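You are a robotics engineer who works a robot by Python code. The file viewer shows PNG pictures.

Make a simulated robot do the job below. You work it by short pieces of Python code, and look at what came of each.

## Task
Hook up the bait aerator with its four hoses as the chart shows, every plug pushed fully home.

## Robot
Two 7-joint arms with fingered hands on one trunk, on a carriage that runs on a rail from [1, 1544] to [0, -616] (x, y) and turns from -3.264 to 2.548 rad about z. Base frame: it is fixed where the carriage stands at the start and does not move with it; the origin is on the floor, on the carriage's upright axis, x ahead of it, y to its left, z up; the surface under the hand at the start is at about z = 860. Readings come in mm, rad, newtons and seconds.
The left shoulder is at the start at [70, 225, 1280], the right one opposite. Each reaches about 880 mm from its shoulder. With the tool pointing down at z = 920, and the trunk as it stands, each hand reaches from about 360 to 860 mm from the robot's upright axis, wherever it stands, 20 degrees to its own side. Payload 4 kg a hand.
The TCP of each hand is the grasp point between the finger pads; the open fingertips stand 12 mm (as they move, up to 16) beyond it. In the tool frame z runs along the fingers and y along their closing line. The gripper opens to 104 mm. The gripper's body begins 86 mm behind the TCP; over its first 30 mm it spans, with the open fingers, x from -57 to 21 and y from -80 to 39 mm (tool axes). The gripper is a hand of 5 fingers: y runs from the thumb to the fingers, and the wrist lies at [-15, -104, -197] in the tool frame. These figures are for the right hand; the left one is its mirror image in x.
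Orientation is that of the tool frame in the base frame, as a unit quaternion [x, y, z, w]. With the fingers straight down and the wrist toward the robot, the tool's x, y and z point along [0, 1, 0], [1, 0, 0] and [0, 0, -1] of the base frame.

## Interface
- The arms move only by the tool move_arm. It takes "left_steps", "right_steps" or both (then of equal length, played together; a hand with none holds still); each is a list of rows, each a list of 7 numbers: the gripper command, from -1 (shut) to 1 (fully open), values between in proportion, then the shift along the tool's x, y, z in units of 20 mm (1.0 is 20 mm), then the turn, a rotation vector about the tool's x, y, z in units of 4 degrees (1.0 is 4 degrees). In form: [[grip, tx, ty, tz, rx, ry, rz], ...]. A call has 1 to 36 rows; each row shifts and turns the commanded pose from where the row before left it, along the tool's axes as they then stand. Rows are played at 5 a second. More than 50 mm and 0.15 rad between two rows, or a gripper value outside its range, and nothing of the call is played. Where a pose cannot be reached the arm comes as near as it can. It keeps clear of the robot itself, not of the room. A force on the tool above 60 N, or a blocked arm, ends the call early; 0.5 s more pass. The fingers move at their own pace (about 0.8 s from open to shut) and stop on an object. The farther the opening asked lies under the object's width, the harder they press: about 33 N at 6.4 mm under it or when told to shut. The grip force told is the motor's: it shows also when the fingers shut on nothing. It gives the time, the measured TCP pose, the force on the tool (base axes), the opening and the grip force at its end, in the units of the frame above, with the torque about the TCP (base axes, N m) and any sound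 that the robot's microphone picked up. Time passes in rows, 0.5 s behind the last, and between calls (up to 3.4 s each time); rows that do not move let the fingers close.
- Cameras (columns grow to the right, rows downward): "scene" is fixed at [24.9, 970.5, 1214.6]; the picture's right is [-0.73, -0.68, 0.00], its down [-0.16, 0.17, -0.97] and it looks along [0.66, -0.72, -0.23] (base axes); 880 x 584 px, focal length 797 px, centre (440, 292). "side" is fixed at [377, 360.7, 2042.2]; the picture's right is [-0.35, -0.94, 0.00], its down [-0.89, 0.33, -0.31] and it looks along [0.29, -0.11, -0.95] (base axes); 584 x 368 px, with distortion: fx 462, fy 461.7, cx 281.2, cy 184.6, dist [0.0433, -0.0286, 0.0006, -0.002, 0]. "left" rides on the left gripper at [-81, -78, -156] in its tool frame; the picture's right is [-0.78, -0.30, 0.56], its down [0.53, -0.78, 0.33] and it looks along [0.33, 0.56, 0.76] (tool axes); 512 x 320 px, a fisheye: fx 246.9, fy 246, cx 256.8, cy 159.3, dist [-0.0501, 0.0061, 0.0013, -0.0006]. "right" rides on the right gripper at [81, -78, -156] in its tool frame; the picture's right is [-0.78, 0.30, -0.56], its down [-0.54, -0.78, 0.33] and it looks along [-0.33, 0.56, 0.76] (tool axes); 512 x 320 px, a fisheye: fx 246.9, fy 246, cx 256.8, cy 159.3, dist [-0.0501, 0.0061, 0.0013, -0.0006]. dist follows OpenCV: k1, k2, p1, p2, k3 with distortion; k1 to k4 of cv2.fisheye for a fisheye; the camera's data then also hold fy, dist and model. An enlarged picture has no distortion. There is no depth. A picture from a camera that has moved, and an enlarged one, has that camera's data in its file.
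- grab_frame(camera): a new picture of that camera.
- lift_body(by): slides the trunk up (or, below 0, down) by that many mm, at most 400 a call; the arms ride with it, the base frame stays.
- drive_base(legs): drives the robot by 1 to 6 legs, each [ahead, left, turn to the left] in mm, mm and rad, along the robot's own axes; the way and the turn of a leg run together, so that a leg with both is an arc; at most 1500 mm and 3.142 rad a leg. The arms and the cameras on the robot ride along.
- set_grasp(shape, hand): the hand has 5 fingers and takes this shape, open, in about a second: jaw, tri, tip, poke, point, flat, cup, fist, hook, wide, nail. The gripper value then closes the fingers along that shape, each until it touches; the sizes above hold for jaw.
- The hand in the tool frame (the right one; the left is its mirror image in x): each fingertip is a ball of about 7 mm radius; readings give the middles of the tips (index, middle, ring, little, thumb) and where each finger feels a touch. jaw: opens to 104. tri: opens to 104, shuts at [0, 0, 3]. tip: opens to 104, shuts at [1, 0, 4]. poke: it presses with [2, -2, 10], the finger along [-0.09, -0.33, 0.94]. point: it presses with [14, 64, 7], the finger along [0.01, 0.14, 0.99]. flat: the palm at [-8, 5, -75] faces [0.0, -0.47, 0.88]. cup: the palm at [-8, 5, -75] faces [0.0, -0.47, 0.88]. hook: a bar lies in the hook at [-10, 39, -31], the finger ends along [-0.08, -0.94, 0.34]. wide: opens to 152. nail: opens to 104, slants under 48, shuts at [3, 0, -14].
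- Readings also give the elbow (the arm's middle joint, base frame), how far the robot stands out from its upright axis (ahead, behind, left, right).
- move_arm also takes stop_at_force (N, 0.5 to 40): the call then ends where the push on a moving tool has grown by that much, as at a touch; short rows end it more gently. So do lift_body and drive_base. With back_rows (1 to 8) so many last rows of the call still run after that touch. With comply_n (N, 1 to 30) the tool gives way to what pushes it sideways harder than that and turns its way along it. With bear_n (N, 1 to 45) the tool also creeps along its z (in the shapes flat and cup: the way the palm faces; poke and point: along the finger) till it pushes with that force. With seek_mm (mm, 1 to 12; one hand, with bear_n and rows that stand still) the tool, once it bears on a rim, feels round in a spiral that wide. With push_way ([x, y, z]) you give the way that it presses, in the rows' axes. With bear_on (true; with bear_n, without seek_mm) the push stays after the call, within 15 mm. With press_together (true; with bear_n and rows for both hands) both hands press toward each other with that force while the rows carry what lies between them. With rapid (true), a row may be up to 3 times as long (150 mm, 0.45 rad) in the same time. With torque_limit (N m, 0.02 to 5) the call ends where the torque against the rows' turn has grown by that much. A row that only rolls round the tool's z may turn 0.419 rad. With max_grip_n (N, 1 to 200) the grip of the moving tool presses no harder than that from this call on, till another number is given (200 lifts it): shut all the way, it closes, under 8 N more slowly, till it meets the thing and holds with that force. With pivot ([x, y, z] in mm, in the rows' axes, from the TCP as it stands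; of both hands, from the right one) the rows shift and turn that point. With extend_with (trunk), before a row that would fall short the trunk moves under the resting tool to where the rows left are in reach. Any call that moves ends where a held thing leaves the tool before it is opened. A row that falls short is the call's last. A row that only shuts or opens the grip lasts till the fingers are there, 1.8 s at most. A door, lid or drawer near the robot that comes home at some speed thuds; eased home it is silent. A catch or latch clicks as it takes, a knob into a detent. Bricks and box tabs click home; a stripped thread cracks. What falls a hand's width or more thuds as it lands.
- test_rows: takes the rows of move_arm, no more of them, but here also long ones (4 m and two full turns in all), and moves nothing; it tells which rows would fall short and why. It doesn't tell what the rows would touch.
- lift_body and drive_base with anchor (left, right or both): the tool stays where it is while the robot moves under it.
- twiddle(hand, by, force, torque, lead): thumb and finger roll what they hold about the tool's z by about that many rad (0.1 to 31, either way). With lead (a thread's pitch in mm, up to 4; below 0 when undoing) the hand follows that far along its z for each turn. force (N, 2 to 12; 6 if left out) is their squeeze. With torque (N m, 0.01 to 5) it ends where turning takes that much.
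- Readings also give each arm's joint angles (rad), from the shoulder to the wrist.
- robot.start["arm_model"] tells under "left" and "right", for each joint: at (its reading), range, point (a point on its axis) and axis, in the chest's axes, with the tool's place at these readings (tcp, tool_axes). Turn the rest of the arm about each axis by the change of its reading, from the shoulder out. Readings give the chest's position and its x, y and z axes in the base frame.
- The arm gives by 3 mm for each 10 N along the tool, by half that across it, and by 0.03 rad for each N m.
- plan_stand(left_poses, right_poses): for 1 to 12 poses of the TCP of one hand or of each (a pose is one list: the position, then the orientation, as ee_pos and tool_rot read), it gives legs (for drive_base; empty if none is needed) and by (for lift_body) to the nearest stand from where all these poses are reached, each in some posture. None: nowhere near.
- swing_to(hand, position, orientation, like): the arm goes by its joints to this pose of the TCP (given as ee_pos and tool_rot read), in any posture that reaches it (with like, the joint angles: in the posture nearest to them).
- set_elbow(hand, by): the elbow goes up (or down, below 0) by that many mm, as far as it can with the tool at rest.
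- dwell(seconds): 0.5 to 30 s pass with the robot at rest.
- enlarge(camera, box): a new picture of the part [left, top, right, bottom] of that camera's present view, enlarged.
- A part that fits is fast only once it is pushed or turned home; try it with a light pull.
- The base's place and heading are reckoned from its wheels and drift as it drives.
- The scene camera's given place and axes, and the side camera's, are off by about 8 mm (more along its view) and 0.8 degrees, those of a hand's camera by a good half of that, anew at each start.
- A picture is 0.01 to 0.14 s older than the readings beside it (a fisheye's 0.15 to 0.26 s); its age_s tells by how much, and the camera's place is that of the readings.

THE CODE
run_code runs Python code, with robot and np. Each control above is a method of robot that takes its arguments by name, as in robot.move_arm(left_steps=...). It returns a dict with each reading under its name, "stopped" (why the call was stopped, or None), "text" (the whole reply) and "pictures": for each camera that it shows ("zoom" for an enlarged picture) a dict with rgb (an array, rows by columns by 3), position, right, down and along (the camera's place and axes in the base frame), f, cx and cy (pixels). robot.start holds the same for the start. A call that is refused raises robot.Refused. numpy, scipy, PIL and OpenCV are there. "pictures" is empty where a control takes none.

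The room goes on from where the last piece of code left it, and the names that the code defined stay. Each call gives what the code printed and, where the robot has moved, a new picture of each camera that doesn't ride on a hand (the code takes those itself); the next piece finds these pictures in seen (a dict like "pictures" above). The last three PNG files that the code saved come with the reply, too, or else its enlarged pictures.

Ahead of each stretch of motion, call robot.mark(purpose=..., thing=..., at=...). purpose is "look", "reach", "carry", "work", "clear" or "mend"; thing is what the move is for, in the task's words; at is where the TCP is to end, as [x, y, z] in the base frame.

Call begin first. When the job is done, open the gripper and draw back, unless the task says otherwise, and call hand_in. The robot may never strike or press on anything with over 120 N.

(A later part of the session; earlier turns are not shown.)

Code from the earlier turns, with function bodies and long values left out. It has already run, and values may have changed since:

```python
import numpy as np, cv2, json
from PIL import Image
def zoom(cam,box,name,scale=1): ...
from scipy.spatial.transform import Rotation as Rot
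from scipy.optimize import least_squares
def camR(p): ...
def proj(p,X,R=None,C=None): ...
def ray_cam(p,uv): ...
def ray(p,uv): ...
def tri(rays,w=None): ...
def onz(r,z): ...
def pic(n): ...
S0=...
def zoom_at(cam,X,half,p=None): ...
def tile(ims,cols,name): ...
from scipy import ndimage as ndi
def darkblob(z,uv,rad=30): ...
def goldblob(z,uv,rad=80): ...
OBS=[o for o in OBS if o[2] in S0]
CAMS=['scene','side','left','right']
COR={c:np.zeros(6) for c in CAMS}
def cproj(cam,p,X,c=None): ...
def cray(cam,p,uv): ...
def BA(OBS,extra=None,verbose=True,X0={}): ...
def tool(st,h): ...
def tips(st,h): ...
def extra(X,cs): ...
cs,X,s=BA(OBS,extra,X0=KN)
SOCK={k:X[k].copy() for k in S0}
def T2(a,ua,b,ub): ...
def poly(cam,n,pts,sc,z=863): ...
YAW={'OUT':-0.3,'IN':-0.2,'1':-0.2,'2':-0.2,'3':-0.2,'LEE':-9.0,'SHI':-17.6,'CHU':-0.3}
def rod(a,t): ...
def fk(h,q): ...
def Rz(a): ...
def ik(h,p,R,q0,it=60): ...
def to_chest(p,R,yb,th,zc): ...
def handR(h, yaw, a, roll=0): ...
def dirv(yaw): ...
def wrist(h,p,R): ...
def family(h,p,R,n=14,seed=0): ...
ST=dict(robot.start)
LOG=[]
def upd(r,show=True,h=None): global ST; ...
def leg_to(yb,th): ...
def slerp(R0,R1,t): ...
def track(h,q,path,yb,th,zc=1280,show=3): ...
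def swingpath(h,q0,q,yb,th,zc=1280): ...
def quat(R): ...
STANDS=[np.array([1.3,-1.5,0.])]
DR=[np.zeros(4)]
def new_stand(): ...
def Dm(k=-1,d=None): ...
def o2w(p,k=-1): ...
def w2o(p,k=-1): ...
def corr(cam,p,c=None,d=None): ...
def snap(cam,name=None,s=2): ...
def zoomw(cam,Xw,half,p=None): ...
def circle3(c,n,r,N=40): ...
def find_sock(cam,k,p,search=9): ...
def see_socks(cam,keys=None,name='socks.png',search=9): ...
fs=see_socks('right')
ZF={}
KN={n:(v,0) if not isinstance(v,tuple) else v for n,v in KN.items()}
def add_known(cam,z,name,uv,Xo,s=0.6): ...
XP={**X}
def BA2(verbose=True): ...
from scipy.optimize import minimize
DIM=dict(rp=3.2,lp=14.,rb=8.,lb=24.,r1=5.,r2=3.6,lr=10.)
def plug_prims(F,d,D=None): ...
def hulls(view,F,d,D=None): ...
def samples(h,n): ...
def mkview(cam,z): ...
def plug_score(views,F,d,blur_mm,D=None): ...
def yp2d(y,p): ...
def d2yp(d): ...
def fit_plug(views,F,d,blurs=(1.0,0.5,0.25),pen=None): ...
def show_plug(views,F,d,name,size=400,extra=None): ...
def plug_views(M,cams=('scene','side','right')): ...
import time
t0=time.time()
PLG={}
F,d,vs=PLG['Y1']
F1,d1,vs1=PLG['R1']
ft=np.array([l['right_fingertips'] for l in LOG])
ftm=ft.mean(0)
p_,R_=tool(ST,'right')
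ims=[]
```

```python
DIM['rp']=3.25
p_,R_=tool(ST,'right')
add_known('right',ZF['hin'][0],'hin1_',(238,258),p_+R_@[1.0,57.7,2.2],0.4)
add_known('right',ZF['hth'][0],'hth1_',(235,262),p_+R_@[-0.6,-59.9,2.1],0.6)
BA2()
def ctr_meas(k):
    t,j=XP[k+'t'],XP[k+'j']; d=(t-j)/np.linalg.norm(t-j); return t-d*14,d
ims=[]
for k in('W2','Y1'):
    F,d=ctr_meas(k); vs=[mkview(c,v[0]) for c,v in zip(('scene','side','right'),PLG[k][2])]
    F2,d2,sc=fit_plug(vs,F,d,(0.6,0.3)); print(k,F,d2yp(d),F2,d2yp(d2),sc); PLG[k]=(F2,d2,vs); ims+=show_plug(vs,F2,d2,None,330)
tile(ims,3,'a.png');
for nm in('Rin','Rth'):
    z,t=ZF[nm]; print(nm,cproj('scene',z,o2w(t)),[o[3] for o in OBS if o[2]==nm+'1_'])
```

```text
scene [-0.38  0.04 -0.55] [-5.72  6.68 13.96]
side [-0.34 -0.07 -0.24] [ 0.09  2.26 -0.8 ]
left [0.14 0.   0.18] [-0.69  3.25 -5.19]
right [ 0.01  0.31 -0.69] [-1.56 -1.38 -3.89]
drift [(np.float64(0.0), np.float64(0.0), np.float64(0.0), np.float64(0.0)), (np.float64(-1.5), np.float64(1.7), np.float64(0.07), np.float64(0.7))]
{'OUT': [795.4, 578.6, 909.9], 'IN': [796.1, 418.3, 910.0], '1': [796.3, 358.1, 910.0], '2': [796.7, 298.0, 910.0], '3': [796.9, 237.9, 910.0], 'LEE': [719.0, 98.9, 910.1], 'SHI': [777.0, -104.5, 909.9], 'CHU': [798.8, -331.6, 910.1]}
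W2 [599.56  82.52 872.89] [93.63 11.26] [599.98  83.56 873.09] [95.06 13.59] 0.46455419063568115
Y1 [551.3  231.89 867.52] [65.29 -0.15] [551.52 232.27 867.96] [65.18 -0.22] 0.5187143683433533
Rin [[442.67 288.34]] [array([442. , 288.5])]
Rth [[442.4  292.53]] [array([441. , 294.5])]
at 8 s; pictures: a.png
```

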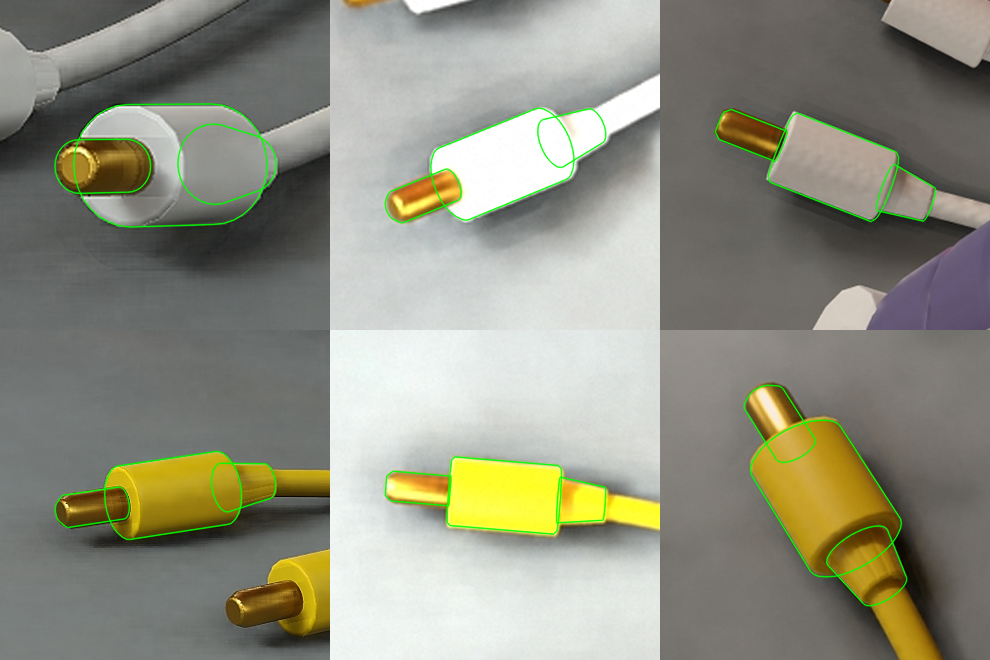

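```python
from scipy.interpolate import PchipInterpolator
GRIP={'left':1.0,'right':1.0}
def gval(w): return float(np.clip(w/52-1,-1,1))
def wtool(h):
    p,R=tool(ST,h); Q,t=Dm(); return Q@p+t,Q@R
def plan(h,wps,v=36,w=0.125,ease=True,n=None,start=None,gend=1.0):
    # wps: [(pos,R,grip or None)] in the world frame -> smooth list of poses and grips
    p0,R0=start or wtool(h); P=[p0]+[np.array(a[0],float) for a in wps]; Rs=[R0]+[a[1] for a in wps]; G=[GRIP[h]]
    for a in wps: G.append(G[-1] if len(a)<3 or a[2] is None else a[2])
    L=[max(np.linalg.norm(P[i+1]-P[i])/v,np.linalg.norm(Rot.from_matrix(Rs[i].T@Rs[i+1]).as_rotvec())/w,1e-3) for i in range(len(wps))]
    s=np.r_[0,np.cumsum(L)]; fp=PchipInterpolator(s,np.array(P)) if len(P)>2 else (lambda u:P[0]+(P[1]-P[0])*u/s[-1])
    n=n or int(np.ceil(s[-1]+(1.2 if ease and s[-1]>1 else 0)))
    wts=np.ones(n)
    if ease and n>=3: wts[0]=0.5; wts[-1]=0.35
    if ease and n>=6: wts[-2]=0.75
    us=np.cumsum(wts)/wts.sum()*s[-1]; out=[]
    for u in us:
        i=min(np.searchsorted(s,u-1e-9)-1,len(wps)-1); i=max(i,0); t=(u-s[i])/L[i]
        out.append((fp(u),slerp(Rs[i],Rs[i+1],t),G[i]+(G[i+1]-G[i])*min(1,t/gend)))
    return out
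def torows(h,path,start=None):
    p,R=start or wtool(h); rows=[]
    for p1,R1,g in path:
        rows.append([float(np.clip(g,-1,1))]+[float(x) for x in R.T@(p1-p)/20]+[float(x) for x in np.degrees(Rot.from_matrix(R.T@R1).as_rotvec())/4]); p,R=p1,R1
    return rows
def test(h,rows):
    r=robot.test_rows(**{h+'_steps':rows}); return r['text']
def play(h,rows,show=True,**kw):
    r=robot.move_arm(**{h+'_steps':rows},**kw); GRIP[h]=rows[-1][0]; upd(r,show,h)
    if show: print('  world',wtool(h)[0],'tips',np.array(r[h+'_fingertips'])[[0,4]].tolist())
    return r
def go(h,wps,v=36,w=0.125,n=None,hold=0,gend=1.0,**kw):
    rows=torows(h,plan(h,wps,v,w,n=n,gend=gend)); rows+=[[rows[-1][0],0,0,0,0,0,0]]*hold
    t=test(h,rows[:36])
    if 'short' in t and 'no row' not in t.lower() and 'none' not in t.lower(): print('TEST:',t); return None
    return play(h,rows,**kw)
F,d,_=PLG['W2']; Gp=F-d*14.5; Rg=handR('right',95,34); PIN=np.array([0.5,-0.5,3.5])
tcp=Gp-Rg@PIN; print(Gp,tcp)
rows=torows('right',plan('right',[(tcp+[0,0,22],Rg,gval(32))],v=25,gend=0.7)); print(np.array(rows)); print(test('right',rows))
```

```text
[601.22  69.52 869.68] [601.93  67.21 872.31]
[[ 0.78 -0.22  0.04  0.54  0.02  0.05 -0.04]
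 [ 0.35 -0.45  0.09  1.07  0.04  0.1  -0.08]
 [-0.08 -0.46  0.09  1.07  0.04  0.1  -0.08]
 [-0.38 -0.47  0.09  1.07  0.04  0.1  -0.08]
 [-0.38 -0.36  0.07  0.8   0.03  0.08 -0.06]
 [-0.38 -0.17  0.03  0.37  0.01  0.04 -0.03]]
every row is in reach
right fingertips at the last pose, as now bent (base frame): [[661.0, 70.0, 893.0], [603.0, 29.0, 928.0], [601.0, 11.0, 926.0], [601.0, -2.0, 926.0], [544.0, 59.0, 893.0]]
at 8 s; pictures: scene, side
```

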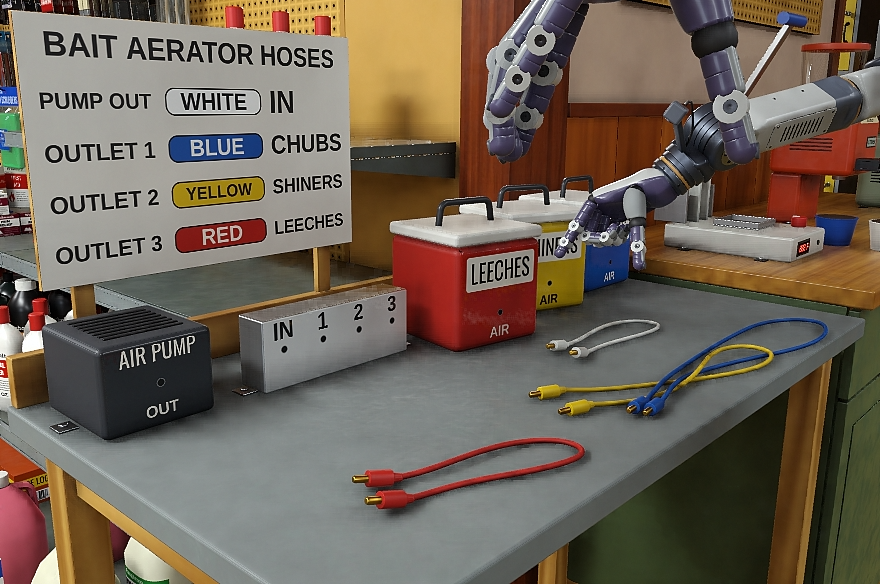

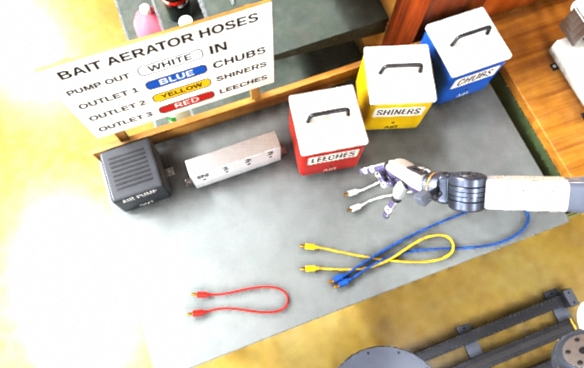

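```python
def go(h,wps,v=36,w=0.125,n=None,hold=0,gend=1.0,**kw):
    rows=torows(h,plan(h,wps,v,w,n=n,gend=gend)); rows+=[[rows[-1][0],0,0,0,0,0,0]]*hold
    t=test(h,rows)
    if not t.startswith('every row is in reach'): print('TEST:',t); return None
    return play(h,rows,**kw)
def wtips(h): return o2w(tips(ST,h))
robot.mark(purpose='reach',thing='white hose plug',at=[float(v) for v in tcp])
play('right',rows)
print(wtips('right')[[0,4]])
vs=plug_views(F-d*10+[0,0,10]); tp=wtips('right')
show_plug(vs,F,d,'a.png',450,extra=[(tp[0],7),(tp[4],7)])
z=zoomw('scene',Gp+[0,0,50],70); Image.fromarray(z['rgb']).save('b.png')
snap('right','r');
```

```text
t 9.7 stopped None base [-0.9, 102.7, 0.452] chest z 1280.5
  right [605.5, 63.2, 894.3] [0.648, 0.705, 0.196, -0.212] F [-0.1, 0.8, 0.5] T [0.04, 0.01, -0.02] w 29.8 gf 0.1 q [0.405, 1.22, -0.923, 1.89, 0.496, -0.499, 1.611]
  extra {"right joints allow a turn about the tool's z of": [2.443, -6.109]}
  world [604.06  65.58 894.97] tips [[0.4, 15.0, 1.5], [0.1, -18.6, 1.1]]
[[618.91  68.01 893.96]
 [585.47  64.69 894.07]]
at 10 s; pictures: scene, side, a.png, b.png, r.png
```

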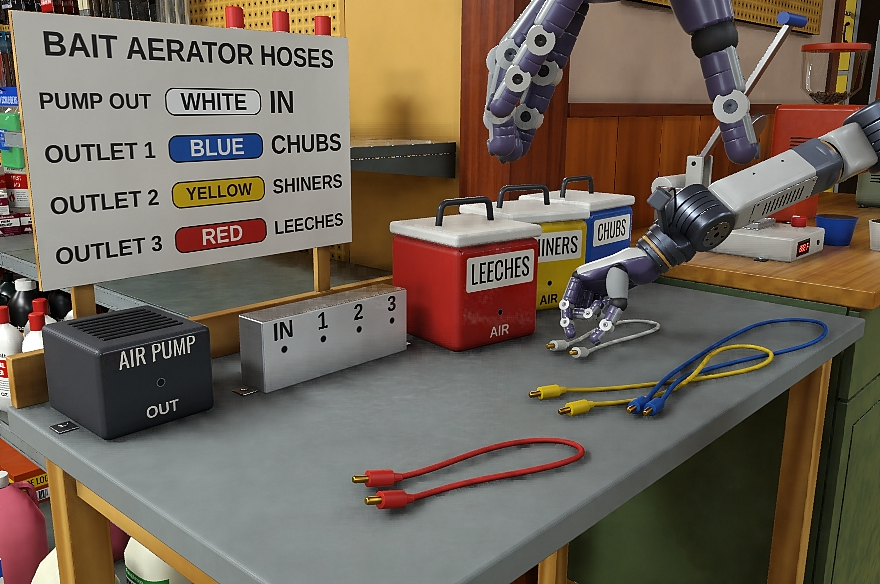

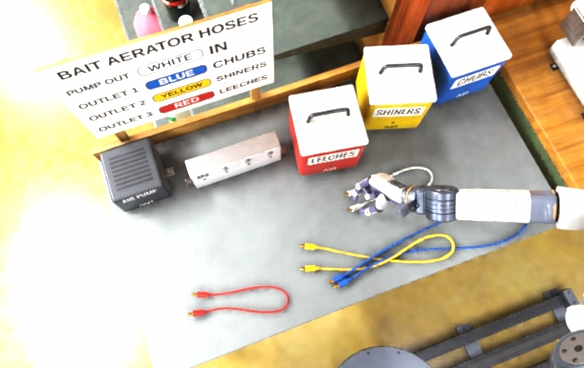

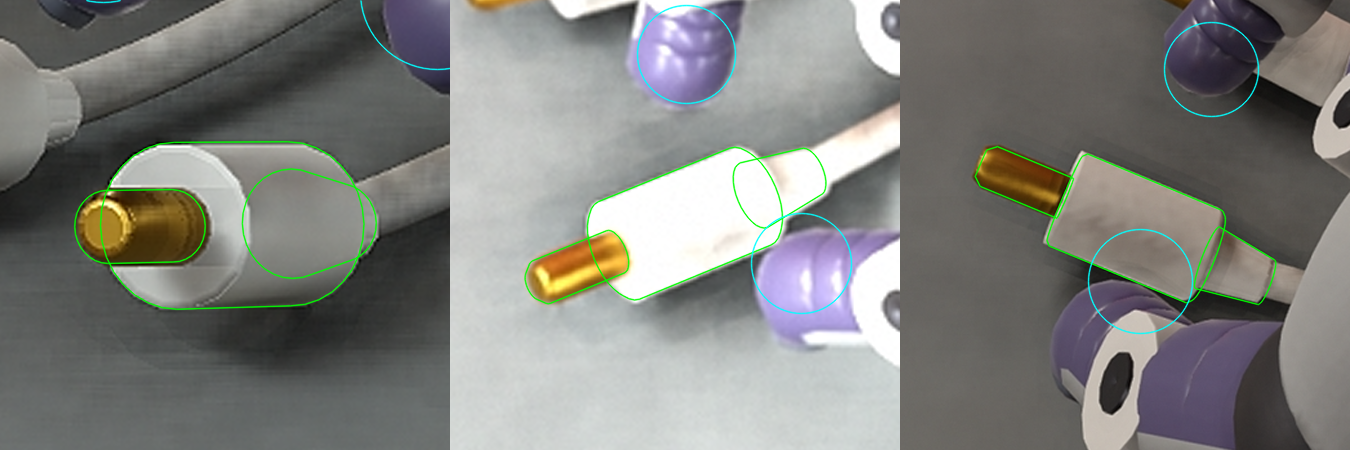

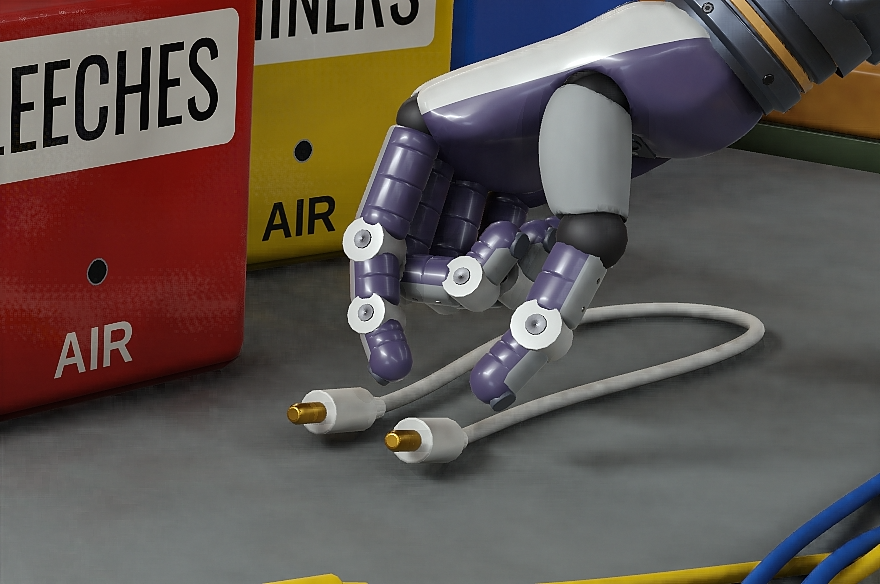

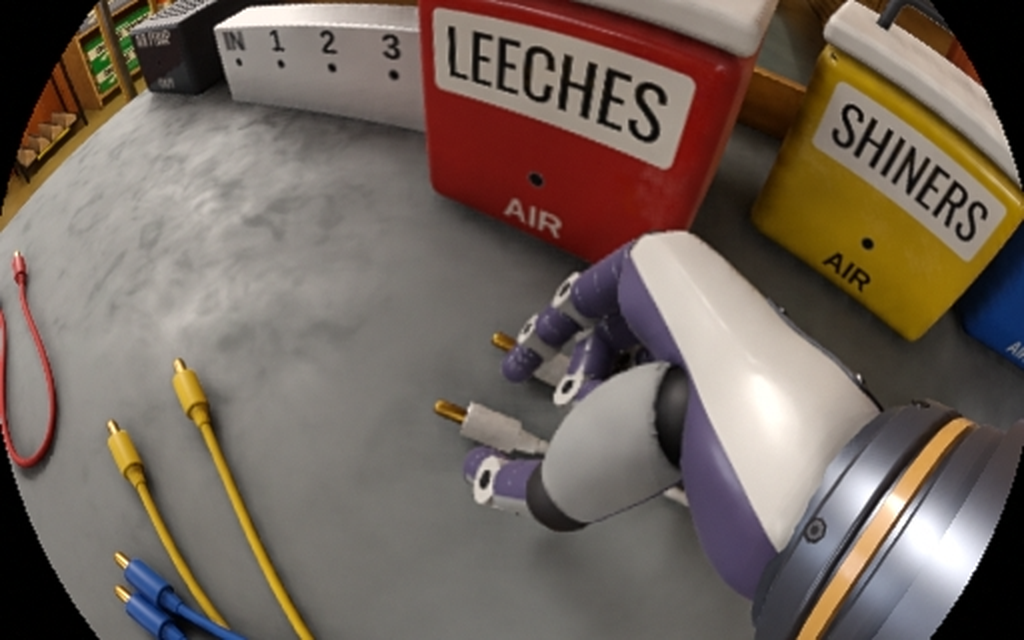

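```python
print(test('right',[[GRIP['right'],0,0,0,0,0,0]]))
print(tips(ST,'right')[[0,4]])
print(ST['text'])
r=robot.grab_frame(camera='right'); print({k:v for k,v in r.items() if k!='pictures'}, r['pictures']['right']['age_s'])
vs=plug_views(F-d*10+[0,0,10]); tp=wtips('right')
show_plug(vs,F,d,'a.png',450,extra=[(tp[0],7),(tp[4],7)]);
```

```text
every row is in reach
right fingertips at the last pose, as now bent (base frame): [[618.0, 66.0, 893.0], [603.0, 28.0, 929.0], [601.0, 10.0, 927.0], [601.0, -3.0, 927.0], [585.0, 62.0, 893.0]]
[[620.35  65.61 893.3 ]
 [586.91  62.33 893.41]]
time_s: 9.7
left_ee_pos: [261.9, 581.7, 1181.4]
left_tool_rot: [0.532, 0.847, 0.0, 0.0]
left_ft_force: [-0.6, -0.7, 0.6]
left_torque: [0.02, 0.01, -0.03]
left_grip_width: 103.4
left_grip_force: 0.0
left_shape: jaw
left_fingertips: [[-6.3, 58.2, 2.8], [10.0, 58.9, 3.2], [27.9, 60.3, -0.1], [42.8, 57.3, -19.1], [-0.3, -59.3, 2.3]]
left_joint angles: [0.99, 1.342, -0.56, 2.299, 1.276, -1.564, 0.829]
left_elbow: [-103.2, 666.0, 1246.7]
right_ee_pos: [605.5, 63.2, 894.3]
right_tool_rot: [0.648, 0.705, 0.196, -0.212]
right_ft_force: [-0.1, 0.8, 0.5]
right_torque: [0.04, 0.01, -0.02]
right_grip_width: 29.8
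right_grip_force: 0.1
right_shape: tip
right_fingertips: [[0.4, 15.0, 1.5], [-8.8, -4.2, -47.6], [-25.0, -6.7, -55.6], [-36.8, -7.7, -62.8], [0.1, -18.6, 1.1]]
right_joint angles: [0.405, 1.22, -0.923, 1.89, 0.496, -0.499, 1.611]
right_elbow: [354.1, -324.9, 1165.1]
right joints allow a turn about the tool's z of: [2.443, -6.109]
trunk travel left (down, up): [-775.0, 165.0]
robot x, y, heading: [-0.9, 102.7, 0.452]
stands out: [839.0, 523.0, 1549.0, 900.0]
chest position: [-0.7, 104.1, 1280.5]
chest axes: [[0.8999, 0.4361, 0.0], [-0.4361, 0.8999, 0.0], [0.0, -0.0001, 1.0]]
{'stopped': None, 'text': 'taken', 'taken': ''} 0.205
at 10 s; pictures: scene, side, a.png
```

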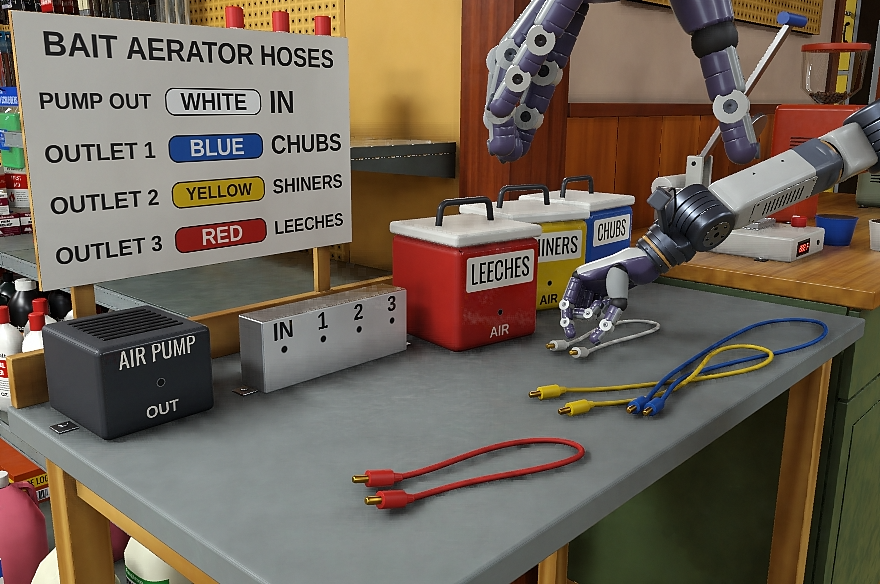

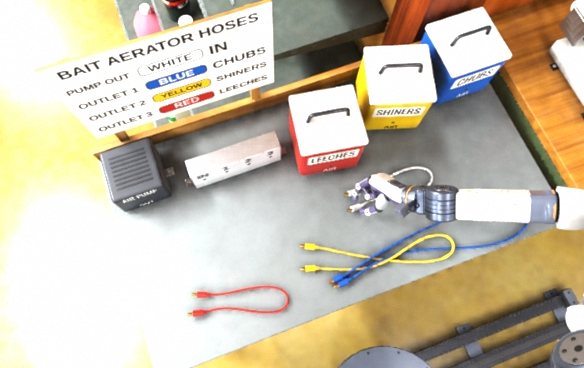

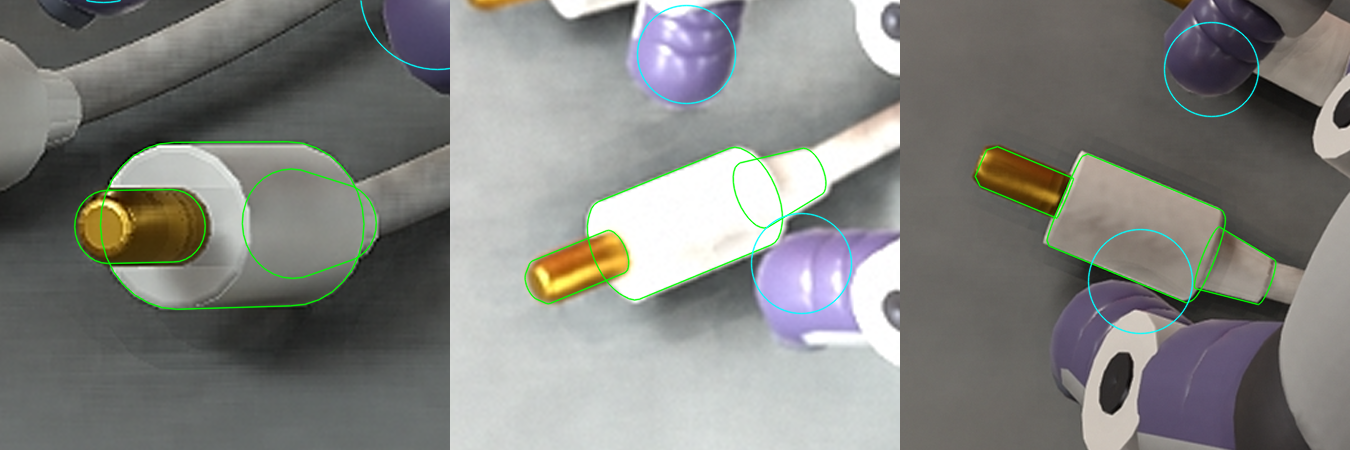

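```python
r=upd(robot.dwell(seconds=0.5),h='right'); print(r['right_fingertips'], wtool('right')[0], wtips('right')[[0,4]])
vs=plug_views(F-d*10+[0,0,10]); tp=wtips('right')
show_plug(vs,F,d,'a.png',450,extra=[(tp[0],7),(tp[4],7)]);
```

```text
t 10.2 stopped None base [-0.9, 102.7, 0.452] chest z 1280.5
  right [605.3, 63.4, 894.5] [0.648, 0.705, 0.196, -0.212] F [-0.1, 0.1, 0.7] T [0.0, 0.03, 0.0] w 30.9 gf 0.1 q [0.405, 1.22, -0.923, 1.892, 0.496, -0.501, 1.611]
  extra {'left_mean force': [0.33, 0.47, -0.25], 'right_mean force': [0.0, -0.27, -0.19]}
[[0.8, 22.9, 4.1], [-9.4, -4.9, -47.4], [-24.9, -7.3, -55.2], [-35.8, -8.3, -62.7], [0.1, -23.5, 3.6]] [603.86  65.78 895.17] [[626.44  70.64 892.23]
 [580.28  65.85 892.18]]
at 10 s; pictures: scene, side, a.png
```

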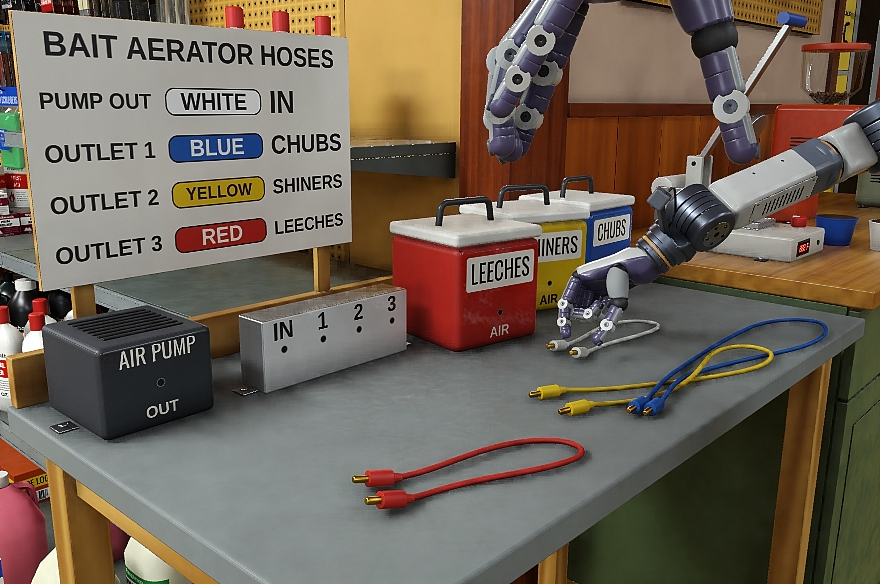

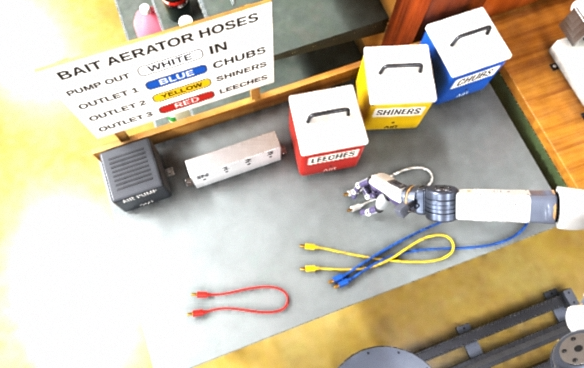

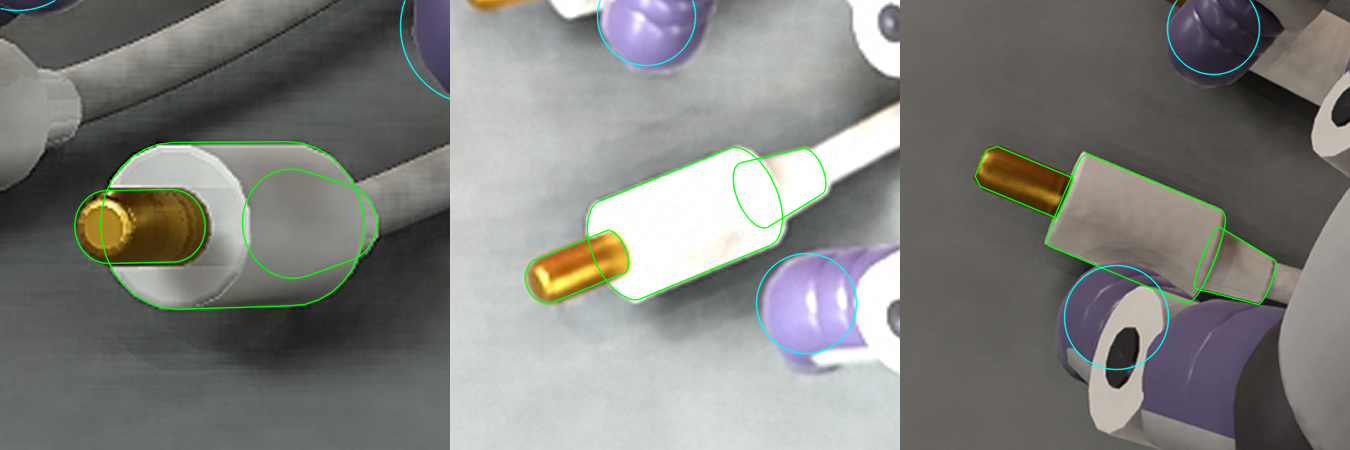

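```python
def tipmid(h): return wtips(h)[[0,4]].mean(0)
p,R=wtool('right'); dl=Gp+[0,0,0.2]-tipmid('right'); print(dl)
go('right',[(p+dl,R,None)],v=8,stop_at_force=4)
print(tipmid('right'),Gp)
```

```text
[ -2.13   1.28 -22.32]
t 11.7 stopped None base [-0.9, 102.7, 0.452] chest z 1280.5
  right [601.7, 65.0, 872.3] [0.648, 0.705, 0.196, -0.212] F [-0.7, 0.2, 0.9] T [-0.03, -0.01, 0.0] w 32.0 gf 0.1 q [0.363, 1.178, -0.915, 1.854, 0.433, -0.48, 1.632]
  extra {"right joints allow a turn about the tool's z of": [2.443, -6.109]}
  world [600.26  67.37 872.97] tips [[0.8, 22.9, 4.1], [0.1, -23.5, 3.6]]
[599.75  69.84 870.01] [601.22  69.52 869.68]
at 12 s; pictures: scene, side
```

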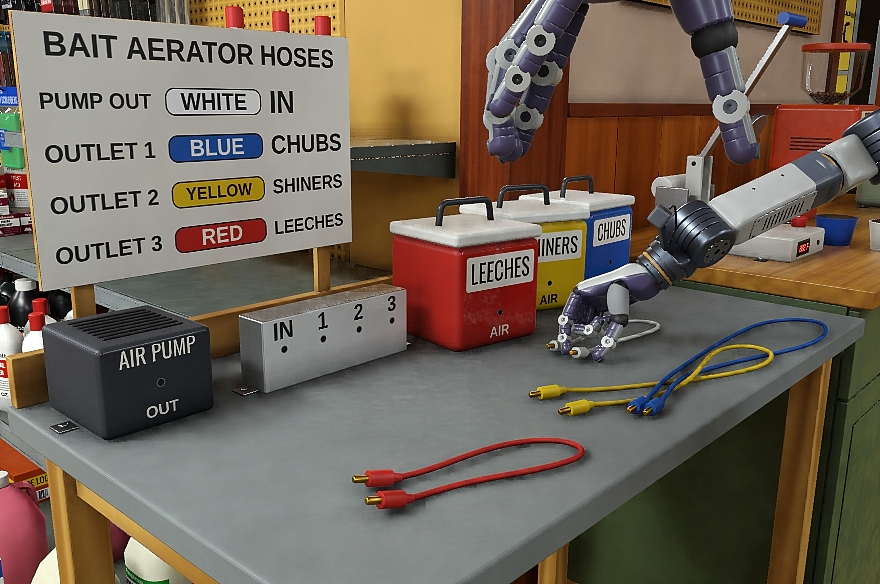

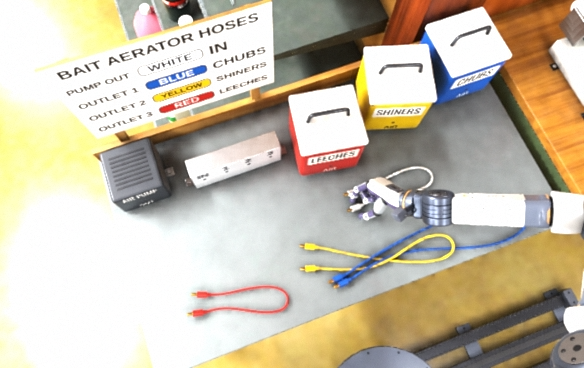

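```python
r=play('right',[[-1,0,0,0,0,0,0],[-1,0,0,0,0,0,0],[-1,0,0,0,0,0,0]])
print(r['text'][r['text'].find('right_ee_pos'):][:900])
vs=plug_views(F-d*10); tp=wtips('right')
show_plug(vs,F,d,'a.png',450,extra=[(tp[0],7),(tp[4],7)]);
z=zoomw('scene',Gp+[0,0,30],49); Image.fromarray(z['rgb']).save('b.png')
```

```text
t 13.9 stopped None base [-0.9, 102.7, 0.452] chest z 1280.5
  right [601.7, 65.0, 872.3] [0.648, 0.705, 0.196, -0.212] F [1.0, -0.1, 0.7] T [0.02, -0.01, 0.01] w 9.4 gf 15.0 q [0.363, 1.178, -0.915, 1.854, 0.433, -0.48, 1.632]
  extra {'left_mean force': [0.03, 0.14, -0.19], 'right_mean force': [0.0, 0.23, 0.24], 'right_touch': [[0.8, 5.2, 2.5], None, None, None, [-0.8, -10.0, 3.2]], "right joints allow a turn about the tool's z of": [2.443, -6.109]}
  world [600.26  67.37 872.97] tips [[1.2, 8.9, 3.8], [0.1, -14.8, 2.9]]
right_ee_pos: [601.7, 65.0, 872.3]
right_tool_rot: [0.648, 0.705, 0.196, -0.212]
right_ft_force: [1.0, -0.1, 0.7]
right_mean force: [0.0, 0.23, 0.24]
right_torque: [0.02, -0.01, 0.01]
right_grip_width: 9.4
right_grip_force: 15.0
right_shape: tip
right_fingertips: [[1.2, 8.9, 3.8], [-8.5, -3.3, -55.4], [-25.3, -6.8, -63.9], [-36.1, -7.3, -68.7], [0.1, -14.8, 2.9]]
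right_touch: [[0.8, 5.2, 2.5], -, -, -, [-0.8, -10.0, 3.2]]
right_joint angles: [0.363, 1.178, -0.915, 1.854, 0.433, -0.48, 1.632]
right_elbow: [353.6, -317.9, 1150.5]
right joints allow a turn about the tool's z of: [2.443, -6.109]
trunk travel left (down, up): [-775.0, 165.0]
robot x, y, heading: [-0.9, 102.7, 0.452]
stands out: [839.0, 523.0, 1549.0, 900.0]
chest position: [-0.6, 104.2, 1280.5]
chest axes: [[0.8999, 0.4361, 0.0], [-0.4361, 0.8999, 0.0], [0.0, 0.0, 1.0]]
at 14 s; pictures: scene, side, a.png, b.png
```

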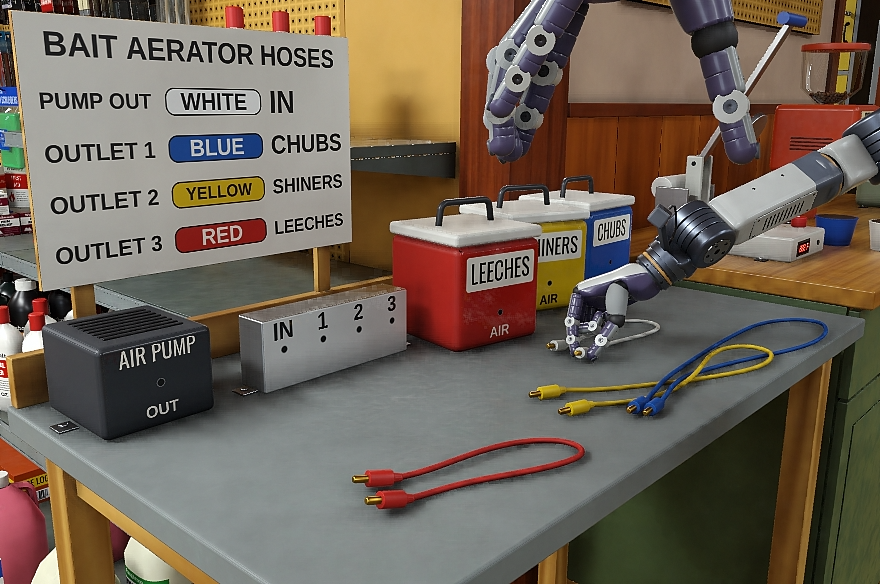

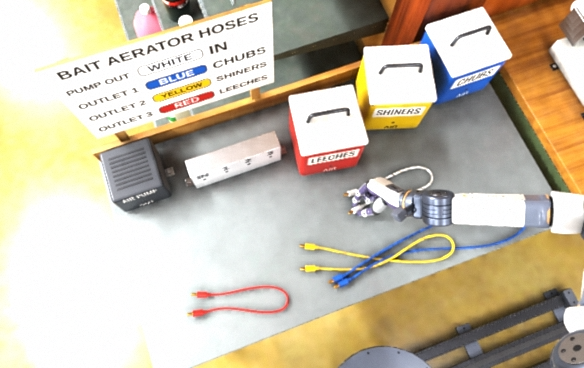

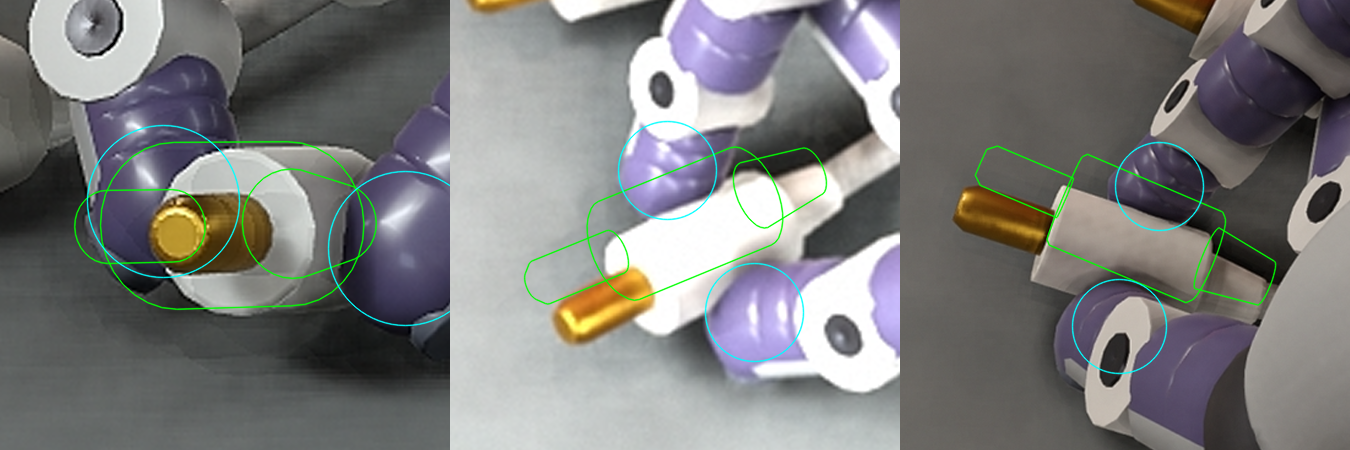

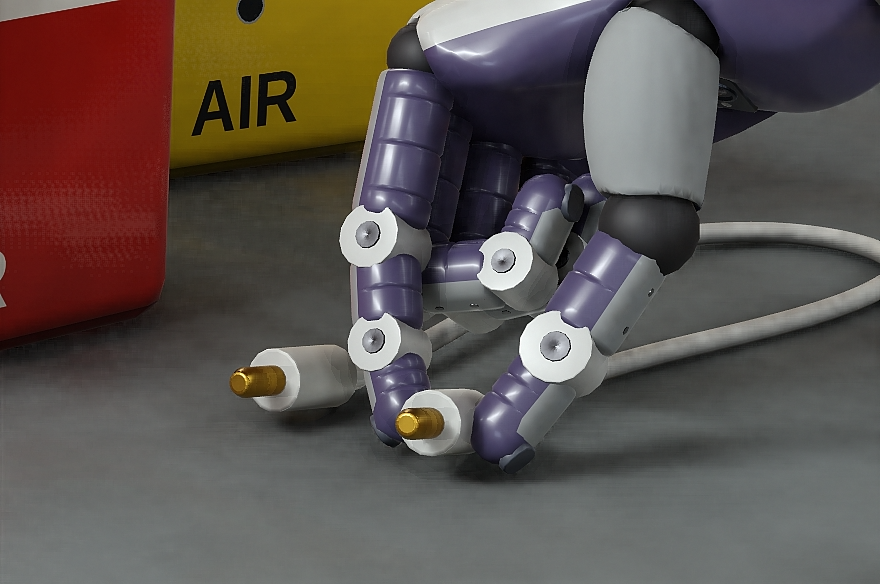

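```python
robot.mark(purpose='carry',thing='white hose plug to PUMP OUT',at=[783,578,912])
p,R=wtool('right')
r=go('right',[(p+[0,3,25],R,-1),(p+[0,25,70],R,-1)],v=22,hold=1)
print(r.get('right_touch'))
def inhand_guess(h,a=21):
    tp=np.array(ST[h+'_fingertips'])[[0,4]].mean(0); sx=1 if h=='right' else -1
    dt=np.array([sx*np.cos(np.radians(a)),0,np.sin(np.radians(a))]); return tp+dt*14.5,dt
def t2w(h,Ft,dt): p,R=wtool(h); return p+R@Ft,R@dt
def w2t(h,F,d): p,R=wtool(h); return R.T@(F-p),R.T@d
def meas_inhand(h,guess,cams=None,name='a.png',blurs=(1.0,0.5,0.25),pen=None):
    F,d=t2w(h,*guess); vs=plug_views(F-d*6,cams or ('scene','side',h))
    F2,d2,sc=fit_plug(vs,F,d,blurs,pen); Ft,dt=w2t(h,F2,d2); tp=wtips(h)
    print('world F',F2,'yaw/pitch',d2yp(d2),'score',round(sc,3),'| tool F',Ft,'d',np.round(dt,3),'tip',Ft+14*dt,'a',np.degrees(np.arctan2(dt[2],abs(dt[0]))).round(1),'side',np.degrees(np.arcsin(dt[1])).round(1))
    show_plug(vs,F2,d2,name,400); return Ft,dt
IH=meas_inhand('right',inhand_guess('right'))
```

```text
t 15.3 stopped None base [-0.9, 102.7, 0.452] chest z 1279.0
  right [602.2, 90.7, 941.7] [0.645, 0.708, 0.195, -0.213] F [-0.2, -0.3, -0.3] T [0.01, 0.01, 0.01] w 9.3 gf 14.3 q [0.529, 1.223, -0.935, 1.991, 0.588, -0.644, 1.583]
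  extra {'right_touch': [[0.9, 4.9, 3.2], None, None, None, [0.7, -10.7, 3.1]], "right joints allow a turn about the tool's z of": [2.269, -0.524]}
  world [600.73  93.07 942.37] tips [[1.2, 8.9, 3.8], [1.2, -15.0, 3.0]]
[[0.9, 4.9, 3.2], None, None, None, [0.7, -10.7, 3.1]]
world F [595.26 109.57 945.19] yaw/pitch [100.45  18.78] score 0.332 | tool F [15.68 -3.89  7.  ] d [ 0.96 -0.08  0.25] tip [29.17 -5.06 10.54] a 14.7 side -4.8
at 16 s; pictures: scene, side, a.png
```

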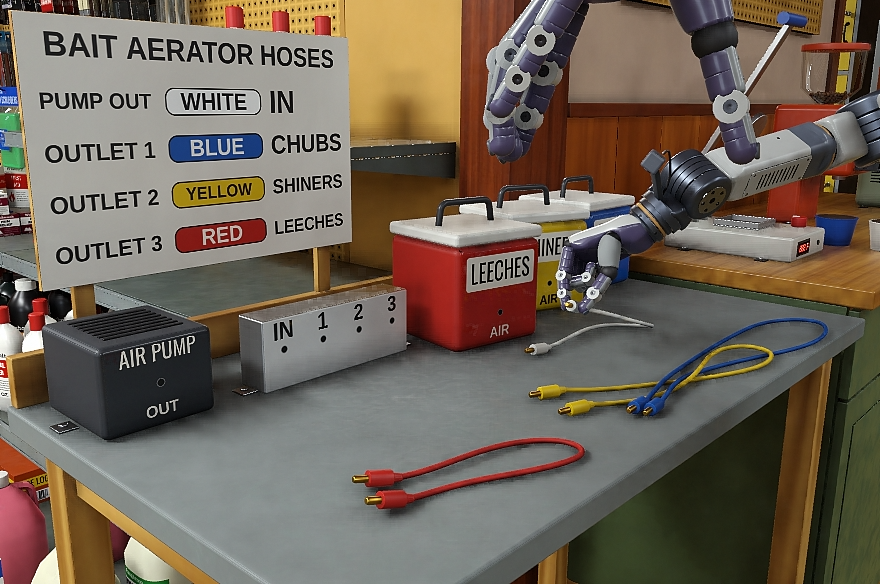

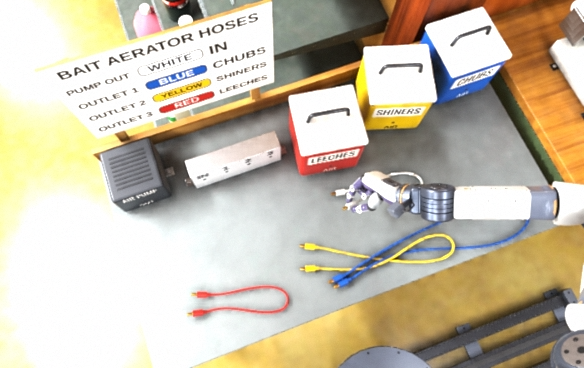

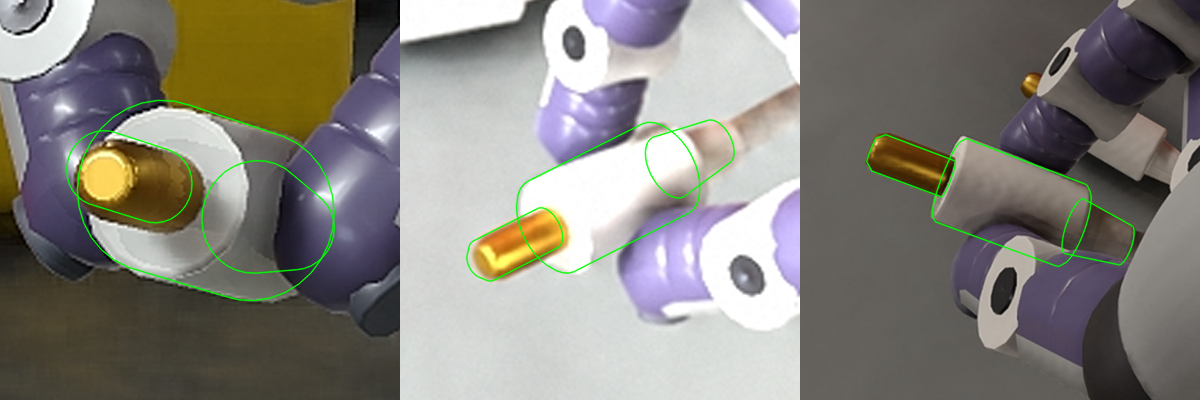

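```python
def align(R,dt,dw):
    v=R@dt; ax=np.cross(v,dw); s=np.linalg.norm(ax)
    return R if s<1e-9 else rod(ax/s,np.arctan2(s,v@dw))@R
def ins_pose(h,k,IH,gap,roll=0,pitch=0,off=(0,0)):
    # gap: distance from the pin tip to the socket's face (-14 is home)
    Ft,dt=IH; n=dirv(YAW[k]); a=np.degrees(np.arctan2(dt[2],abs(dt[0])))
    R=align(handR(h,YAW[k],a,roll),dt,yp2d(YAW[k],pitch)); tip=SOCK[k]-n*gap+np.cross([0,0,1.],n)*off[0]+np.array([0,0,off[1]])
    return tip-R@(Ft+14*dt),R
def simpath(h,q,start,wps,yb,th,zc=1280,show=4):
    path=[(a,b) for a,b,g in plan(h,wps,start=start)]; return track(h,q,path,yb,th,zc,show)
p,R=wtool('right'); q=ST['right_joint angles']
for yb,roll,zc in[(660,0,1280),(660,20,1280),(720,15,1280)]:
    print(yb,roll,zc)
    simpath('right',q,(p+[0,yb-102.7,0],R),[ins_pose('right','OUT',IH,70,roll),ins_pose('right','OUT',IH,-14,roll)],yb,25.9,zc)
```

```text
660 0 1280
0 [ 0.5   1.21 -0.91  2.01  0.52 -0.71  1.66] err 0.0 step 0.08 elb [ 145. -537. -113.]
4 [ 0.42  1.08 -0.8   2.07  0.33 -1.23  2.04] err 0.0 step 0.13 elb [ 154. -518. -152.]
8 [ 0.49  0.85 -0.74  1.93  0.27 -1.71  2.21] err 0.0 step 0.11 elb [ 194. -471. -201.]
12 [ 0.64  0.59 -0.68  1.56  0.18 -2.01  2.34] err 3.7 step 0.11 elb [ 256. -405. -222.]
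16 [ 0.93  0.4  -0.68  0.92  0.11 -1.88  2.31] err 0.0 step 0.2 elb [ 334. -346. -178.]
17 [ 0.97  0.37 -0.68  0.81  0.1  -1.82  2.29] err 0.0 step 0.11 elb [ 344. -336. -168.]
660 20 1280
0 [ 0.5   1.21 -0.91  2.01  0.55 -0.7   1.66] err 0.0 step 0.07 elb [ 145. -538. -112.]
4 [ 0.41  1.14 -0.79  2.04  0.46 -1.09  2.05] err 0.0 step 0.1 elb [ 146. -527. -137.]
8 [ 0.46  0.97 -0.7   1.93  0.51 -1.48  2.28] err 0.0 step 0.09 elb [ 173. -498. -175.]
12 [ 0.6   0.76 -0.63  1.65  0.53 -1.79  2.46] err 0.0 step 0.09 elb [ 226. -452. -201.]
16 [ 0.86  0.58 -0.63  1.11  0.48 -1.75  2.38] err 0.0 step 0.18 elb [ 301. -400. -178.]
17 [ 0.9   0.55 -0.64  1.02  0.46 -1.72  2.34] err 0.0 step 0.09 elb [ 312. -393. -171.]
720 15 1280
0 [ 0.49  1.22 -0.91  2.01  0.54 -0.69  1.66] err 0.0 step 0.08 elb [ 143. -539. -109.]
4 [ 0.37  1.23 -0.78  2.06  0.46 -1.04  2.07] err 0.0 step 0.09 elb [ 130. -540. -114.]
8 [ 0.4   1.1  -0.69  1.97  0.53 -1.42  2.29] err 0.0 step 0.1 elb [ 148. -523. -145.]
12 [ 0.55  0.89 -0.64  1.69  0.56 -1.76  2.45] err 0.0 step 0.09 elb [ 201. -482. -180.]
16 [ 0.83  0.68 -0.67  1.15  0.49 -1.75  2.34] err 0.0 step 0.17 elb [ 282. -429. -171.]
17 [ 0.87  0.65 -0.67  1.06  0.47 -1.72  2.31] err 0.0 step 0.09 elb [ 293. -422. -166.]
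at 16 s; pictures: none, as the robot has not moved
```

```python
lg=leg_to(670,25.9); lg[2]=0.0; print(lg)
r=upd(robot.drive_base(legs=[lg])); new_stand(); print(r.get('right_touch'),r['right_fingertips'])
fs=see_socks('right',['OUT','IN','1','2','3','LEE'])
snap('right','r');
```

```text
[249.16821230899217, 509.65365514213767, 0.0]
t 21.9 stopped None base [-3.0, 659.9, 0.456] chest z 1277.8
  left [260.4, 1141.7, 1181.2] [0.529, 0.848, 0.0, -0.001] F [0.0, 0.2, -0.3] T [0.06, -0.02, -0.02] w 103.4 gf 0.1 q [0.997, 1.339, -0.559, 2.295, 1.279, -1.571, 0.827]
  right [602.4, 652.8, 943.0] [0.643, 0.709, 0.196, -0.215] F [0.8, -0.4, -0.7] T [0.04, 0.01, 0.02] w 9.8 gf 14.7 q [0.525, 1.223, -0.934, 1.99, 0.586, -0.637, 1.585]
  extra {'right_touch': [[0.4, 5.6, 3.7], None, None, None, [0.5, -9.4, 3.0]]}
[[0.4, 5.6, 3.7], None, None, None, [0.5, -9.4, 3.0]] [[0.1, 10.1, 3.7], [-8.6, -2.8, -58.0], [-24.8, -4.3, -65.6], [-37.6, -4.6, -71.2], [0.9, -14.7, 2.7]]
right OUT True d [  8.26 -31.4 ] score 0.95 ratio 1.1
right IN True d [  2.27 -23.67] score 1.43 ratio 1.25
right 1 True d [  1.13 -18.8 ] score 1.43 ratio 1.25
right 2 True d [ -0.85 -14.92] score 1.48 ratio 1.24
right 3 True d [ -4.23 -23.98] score 1.04 ratio 1.24
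at 22 s; pictures: scene, side, socks.png, r.png
```

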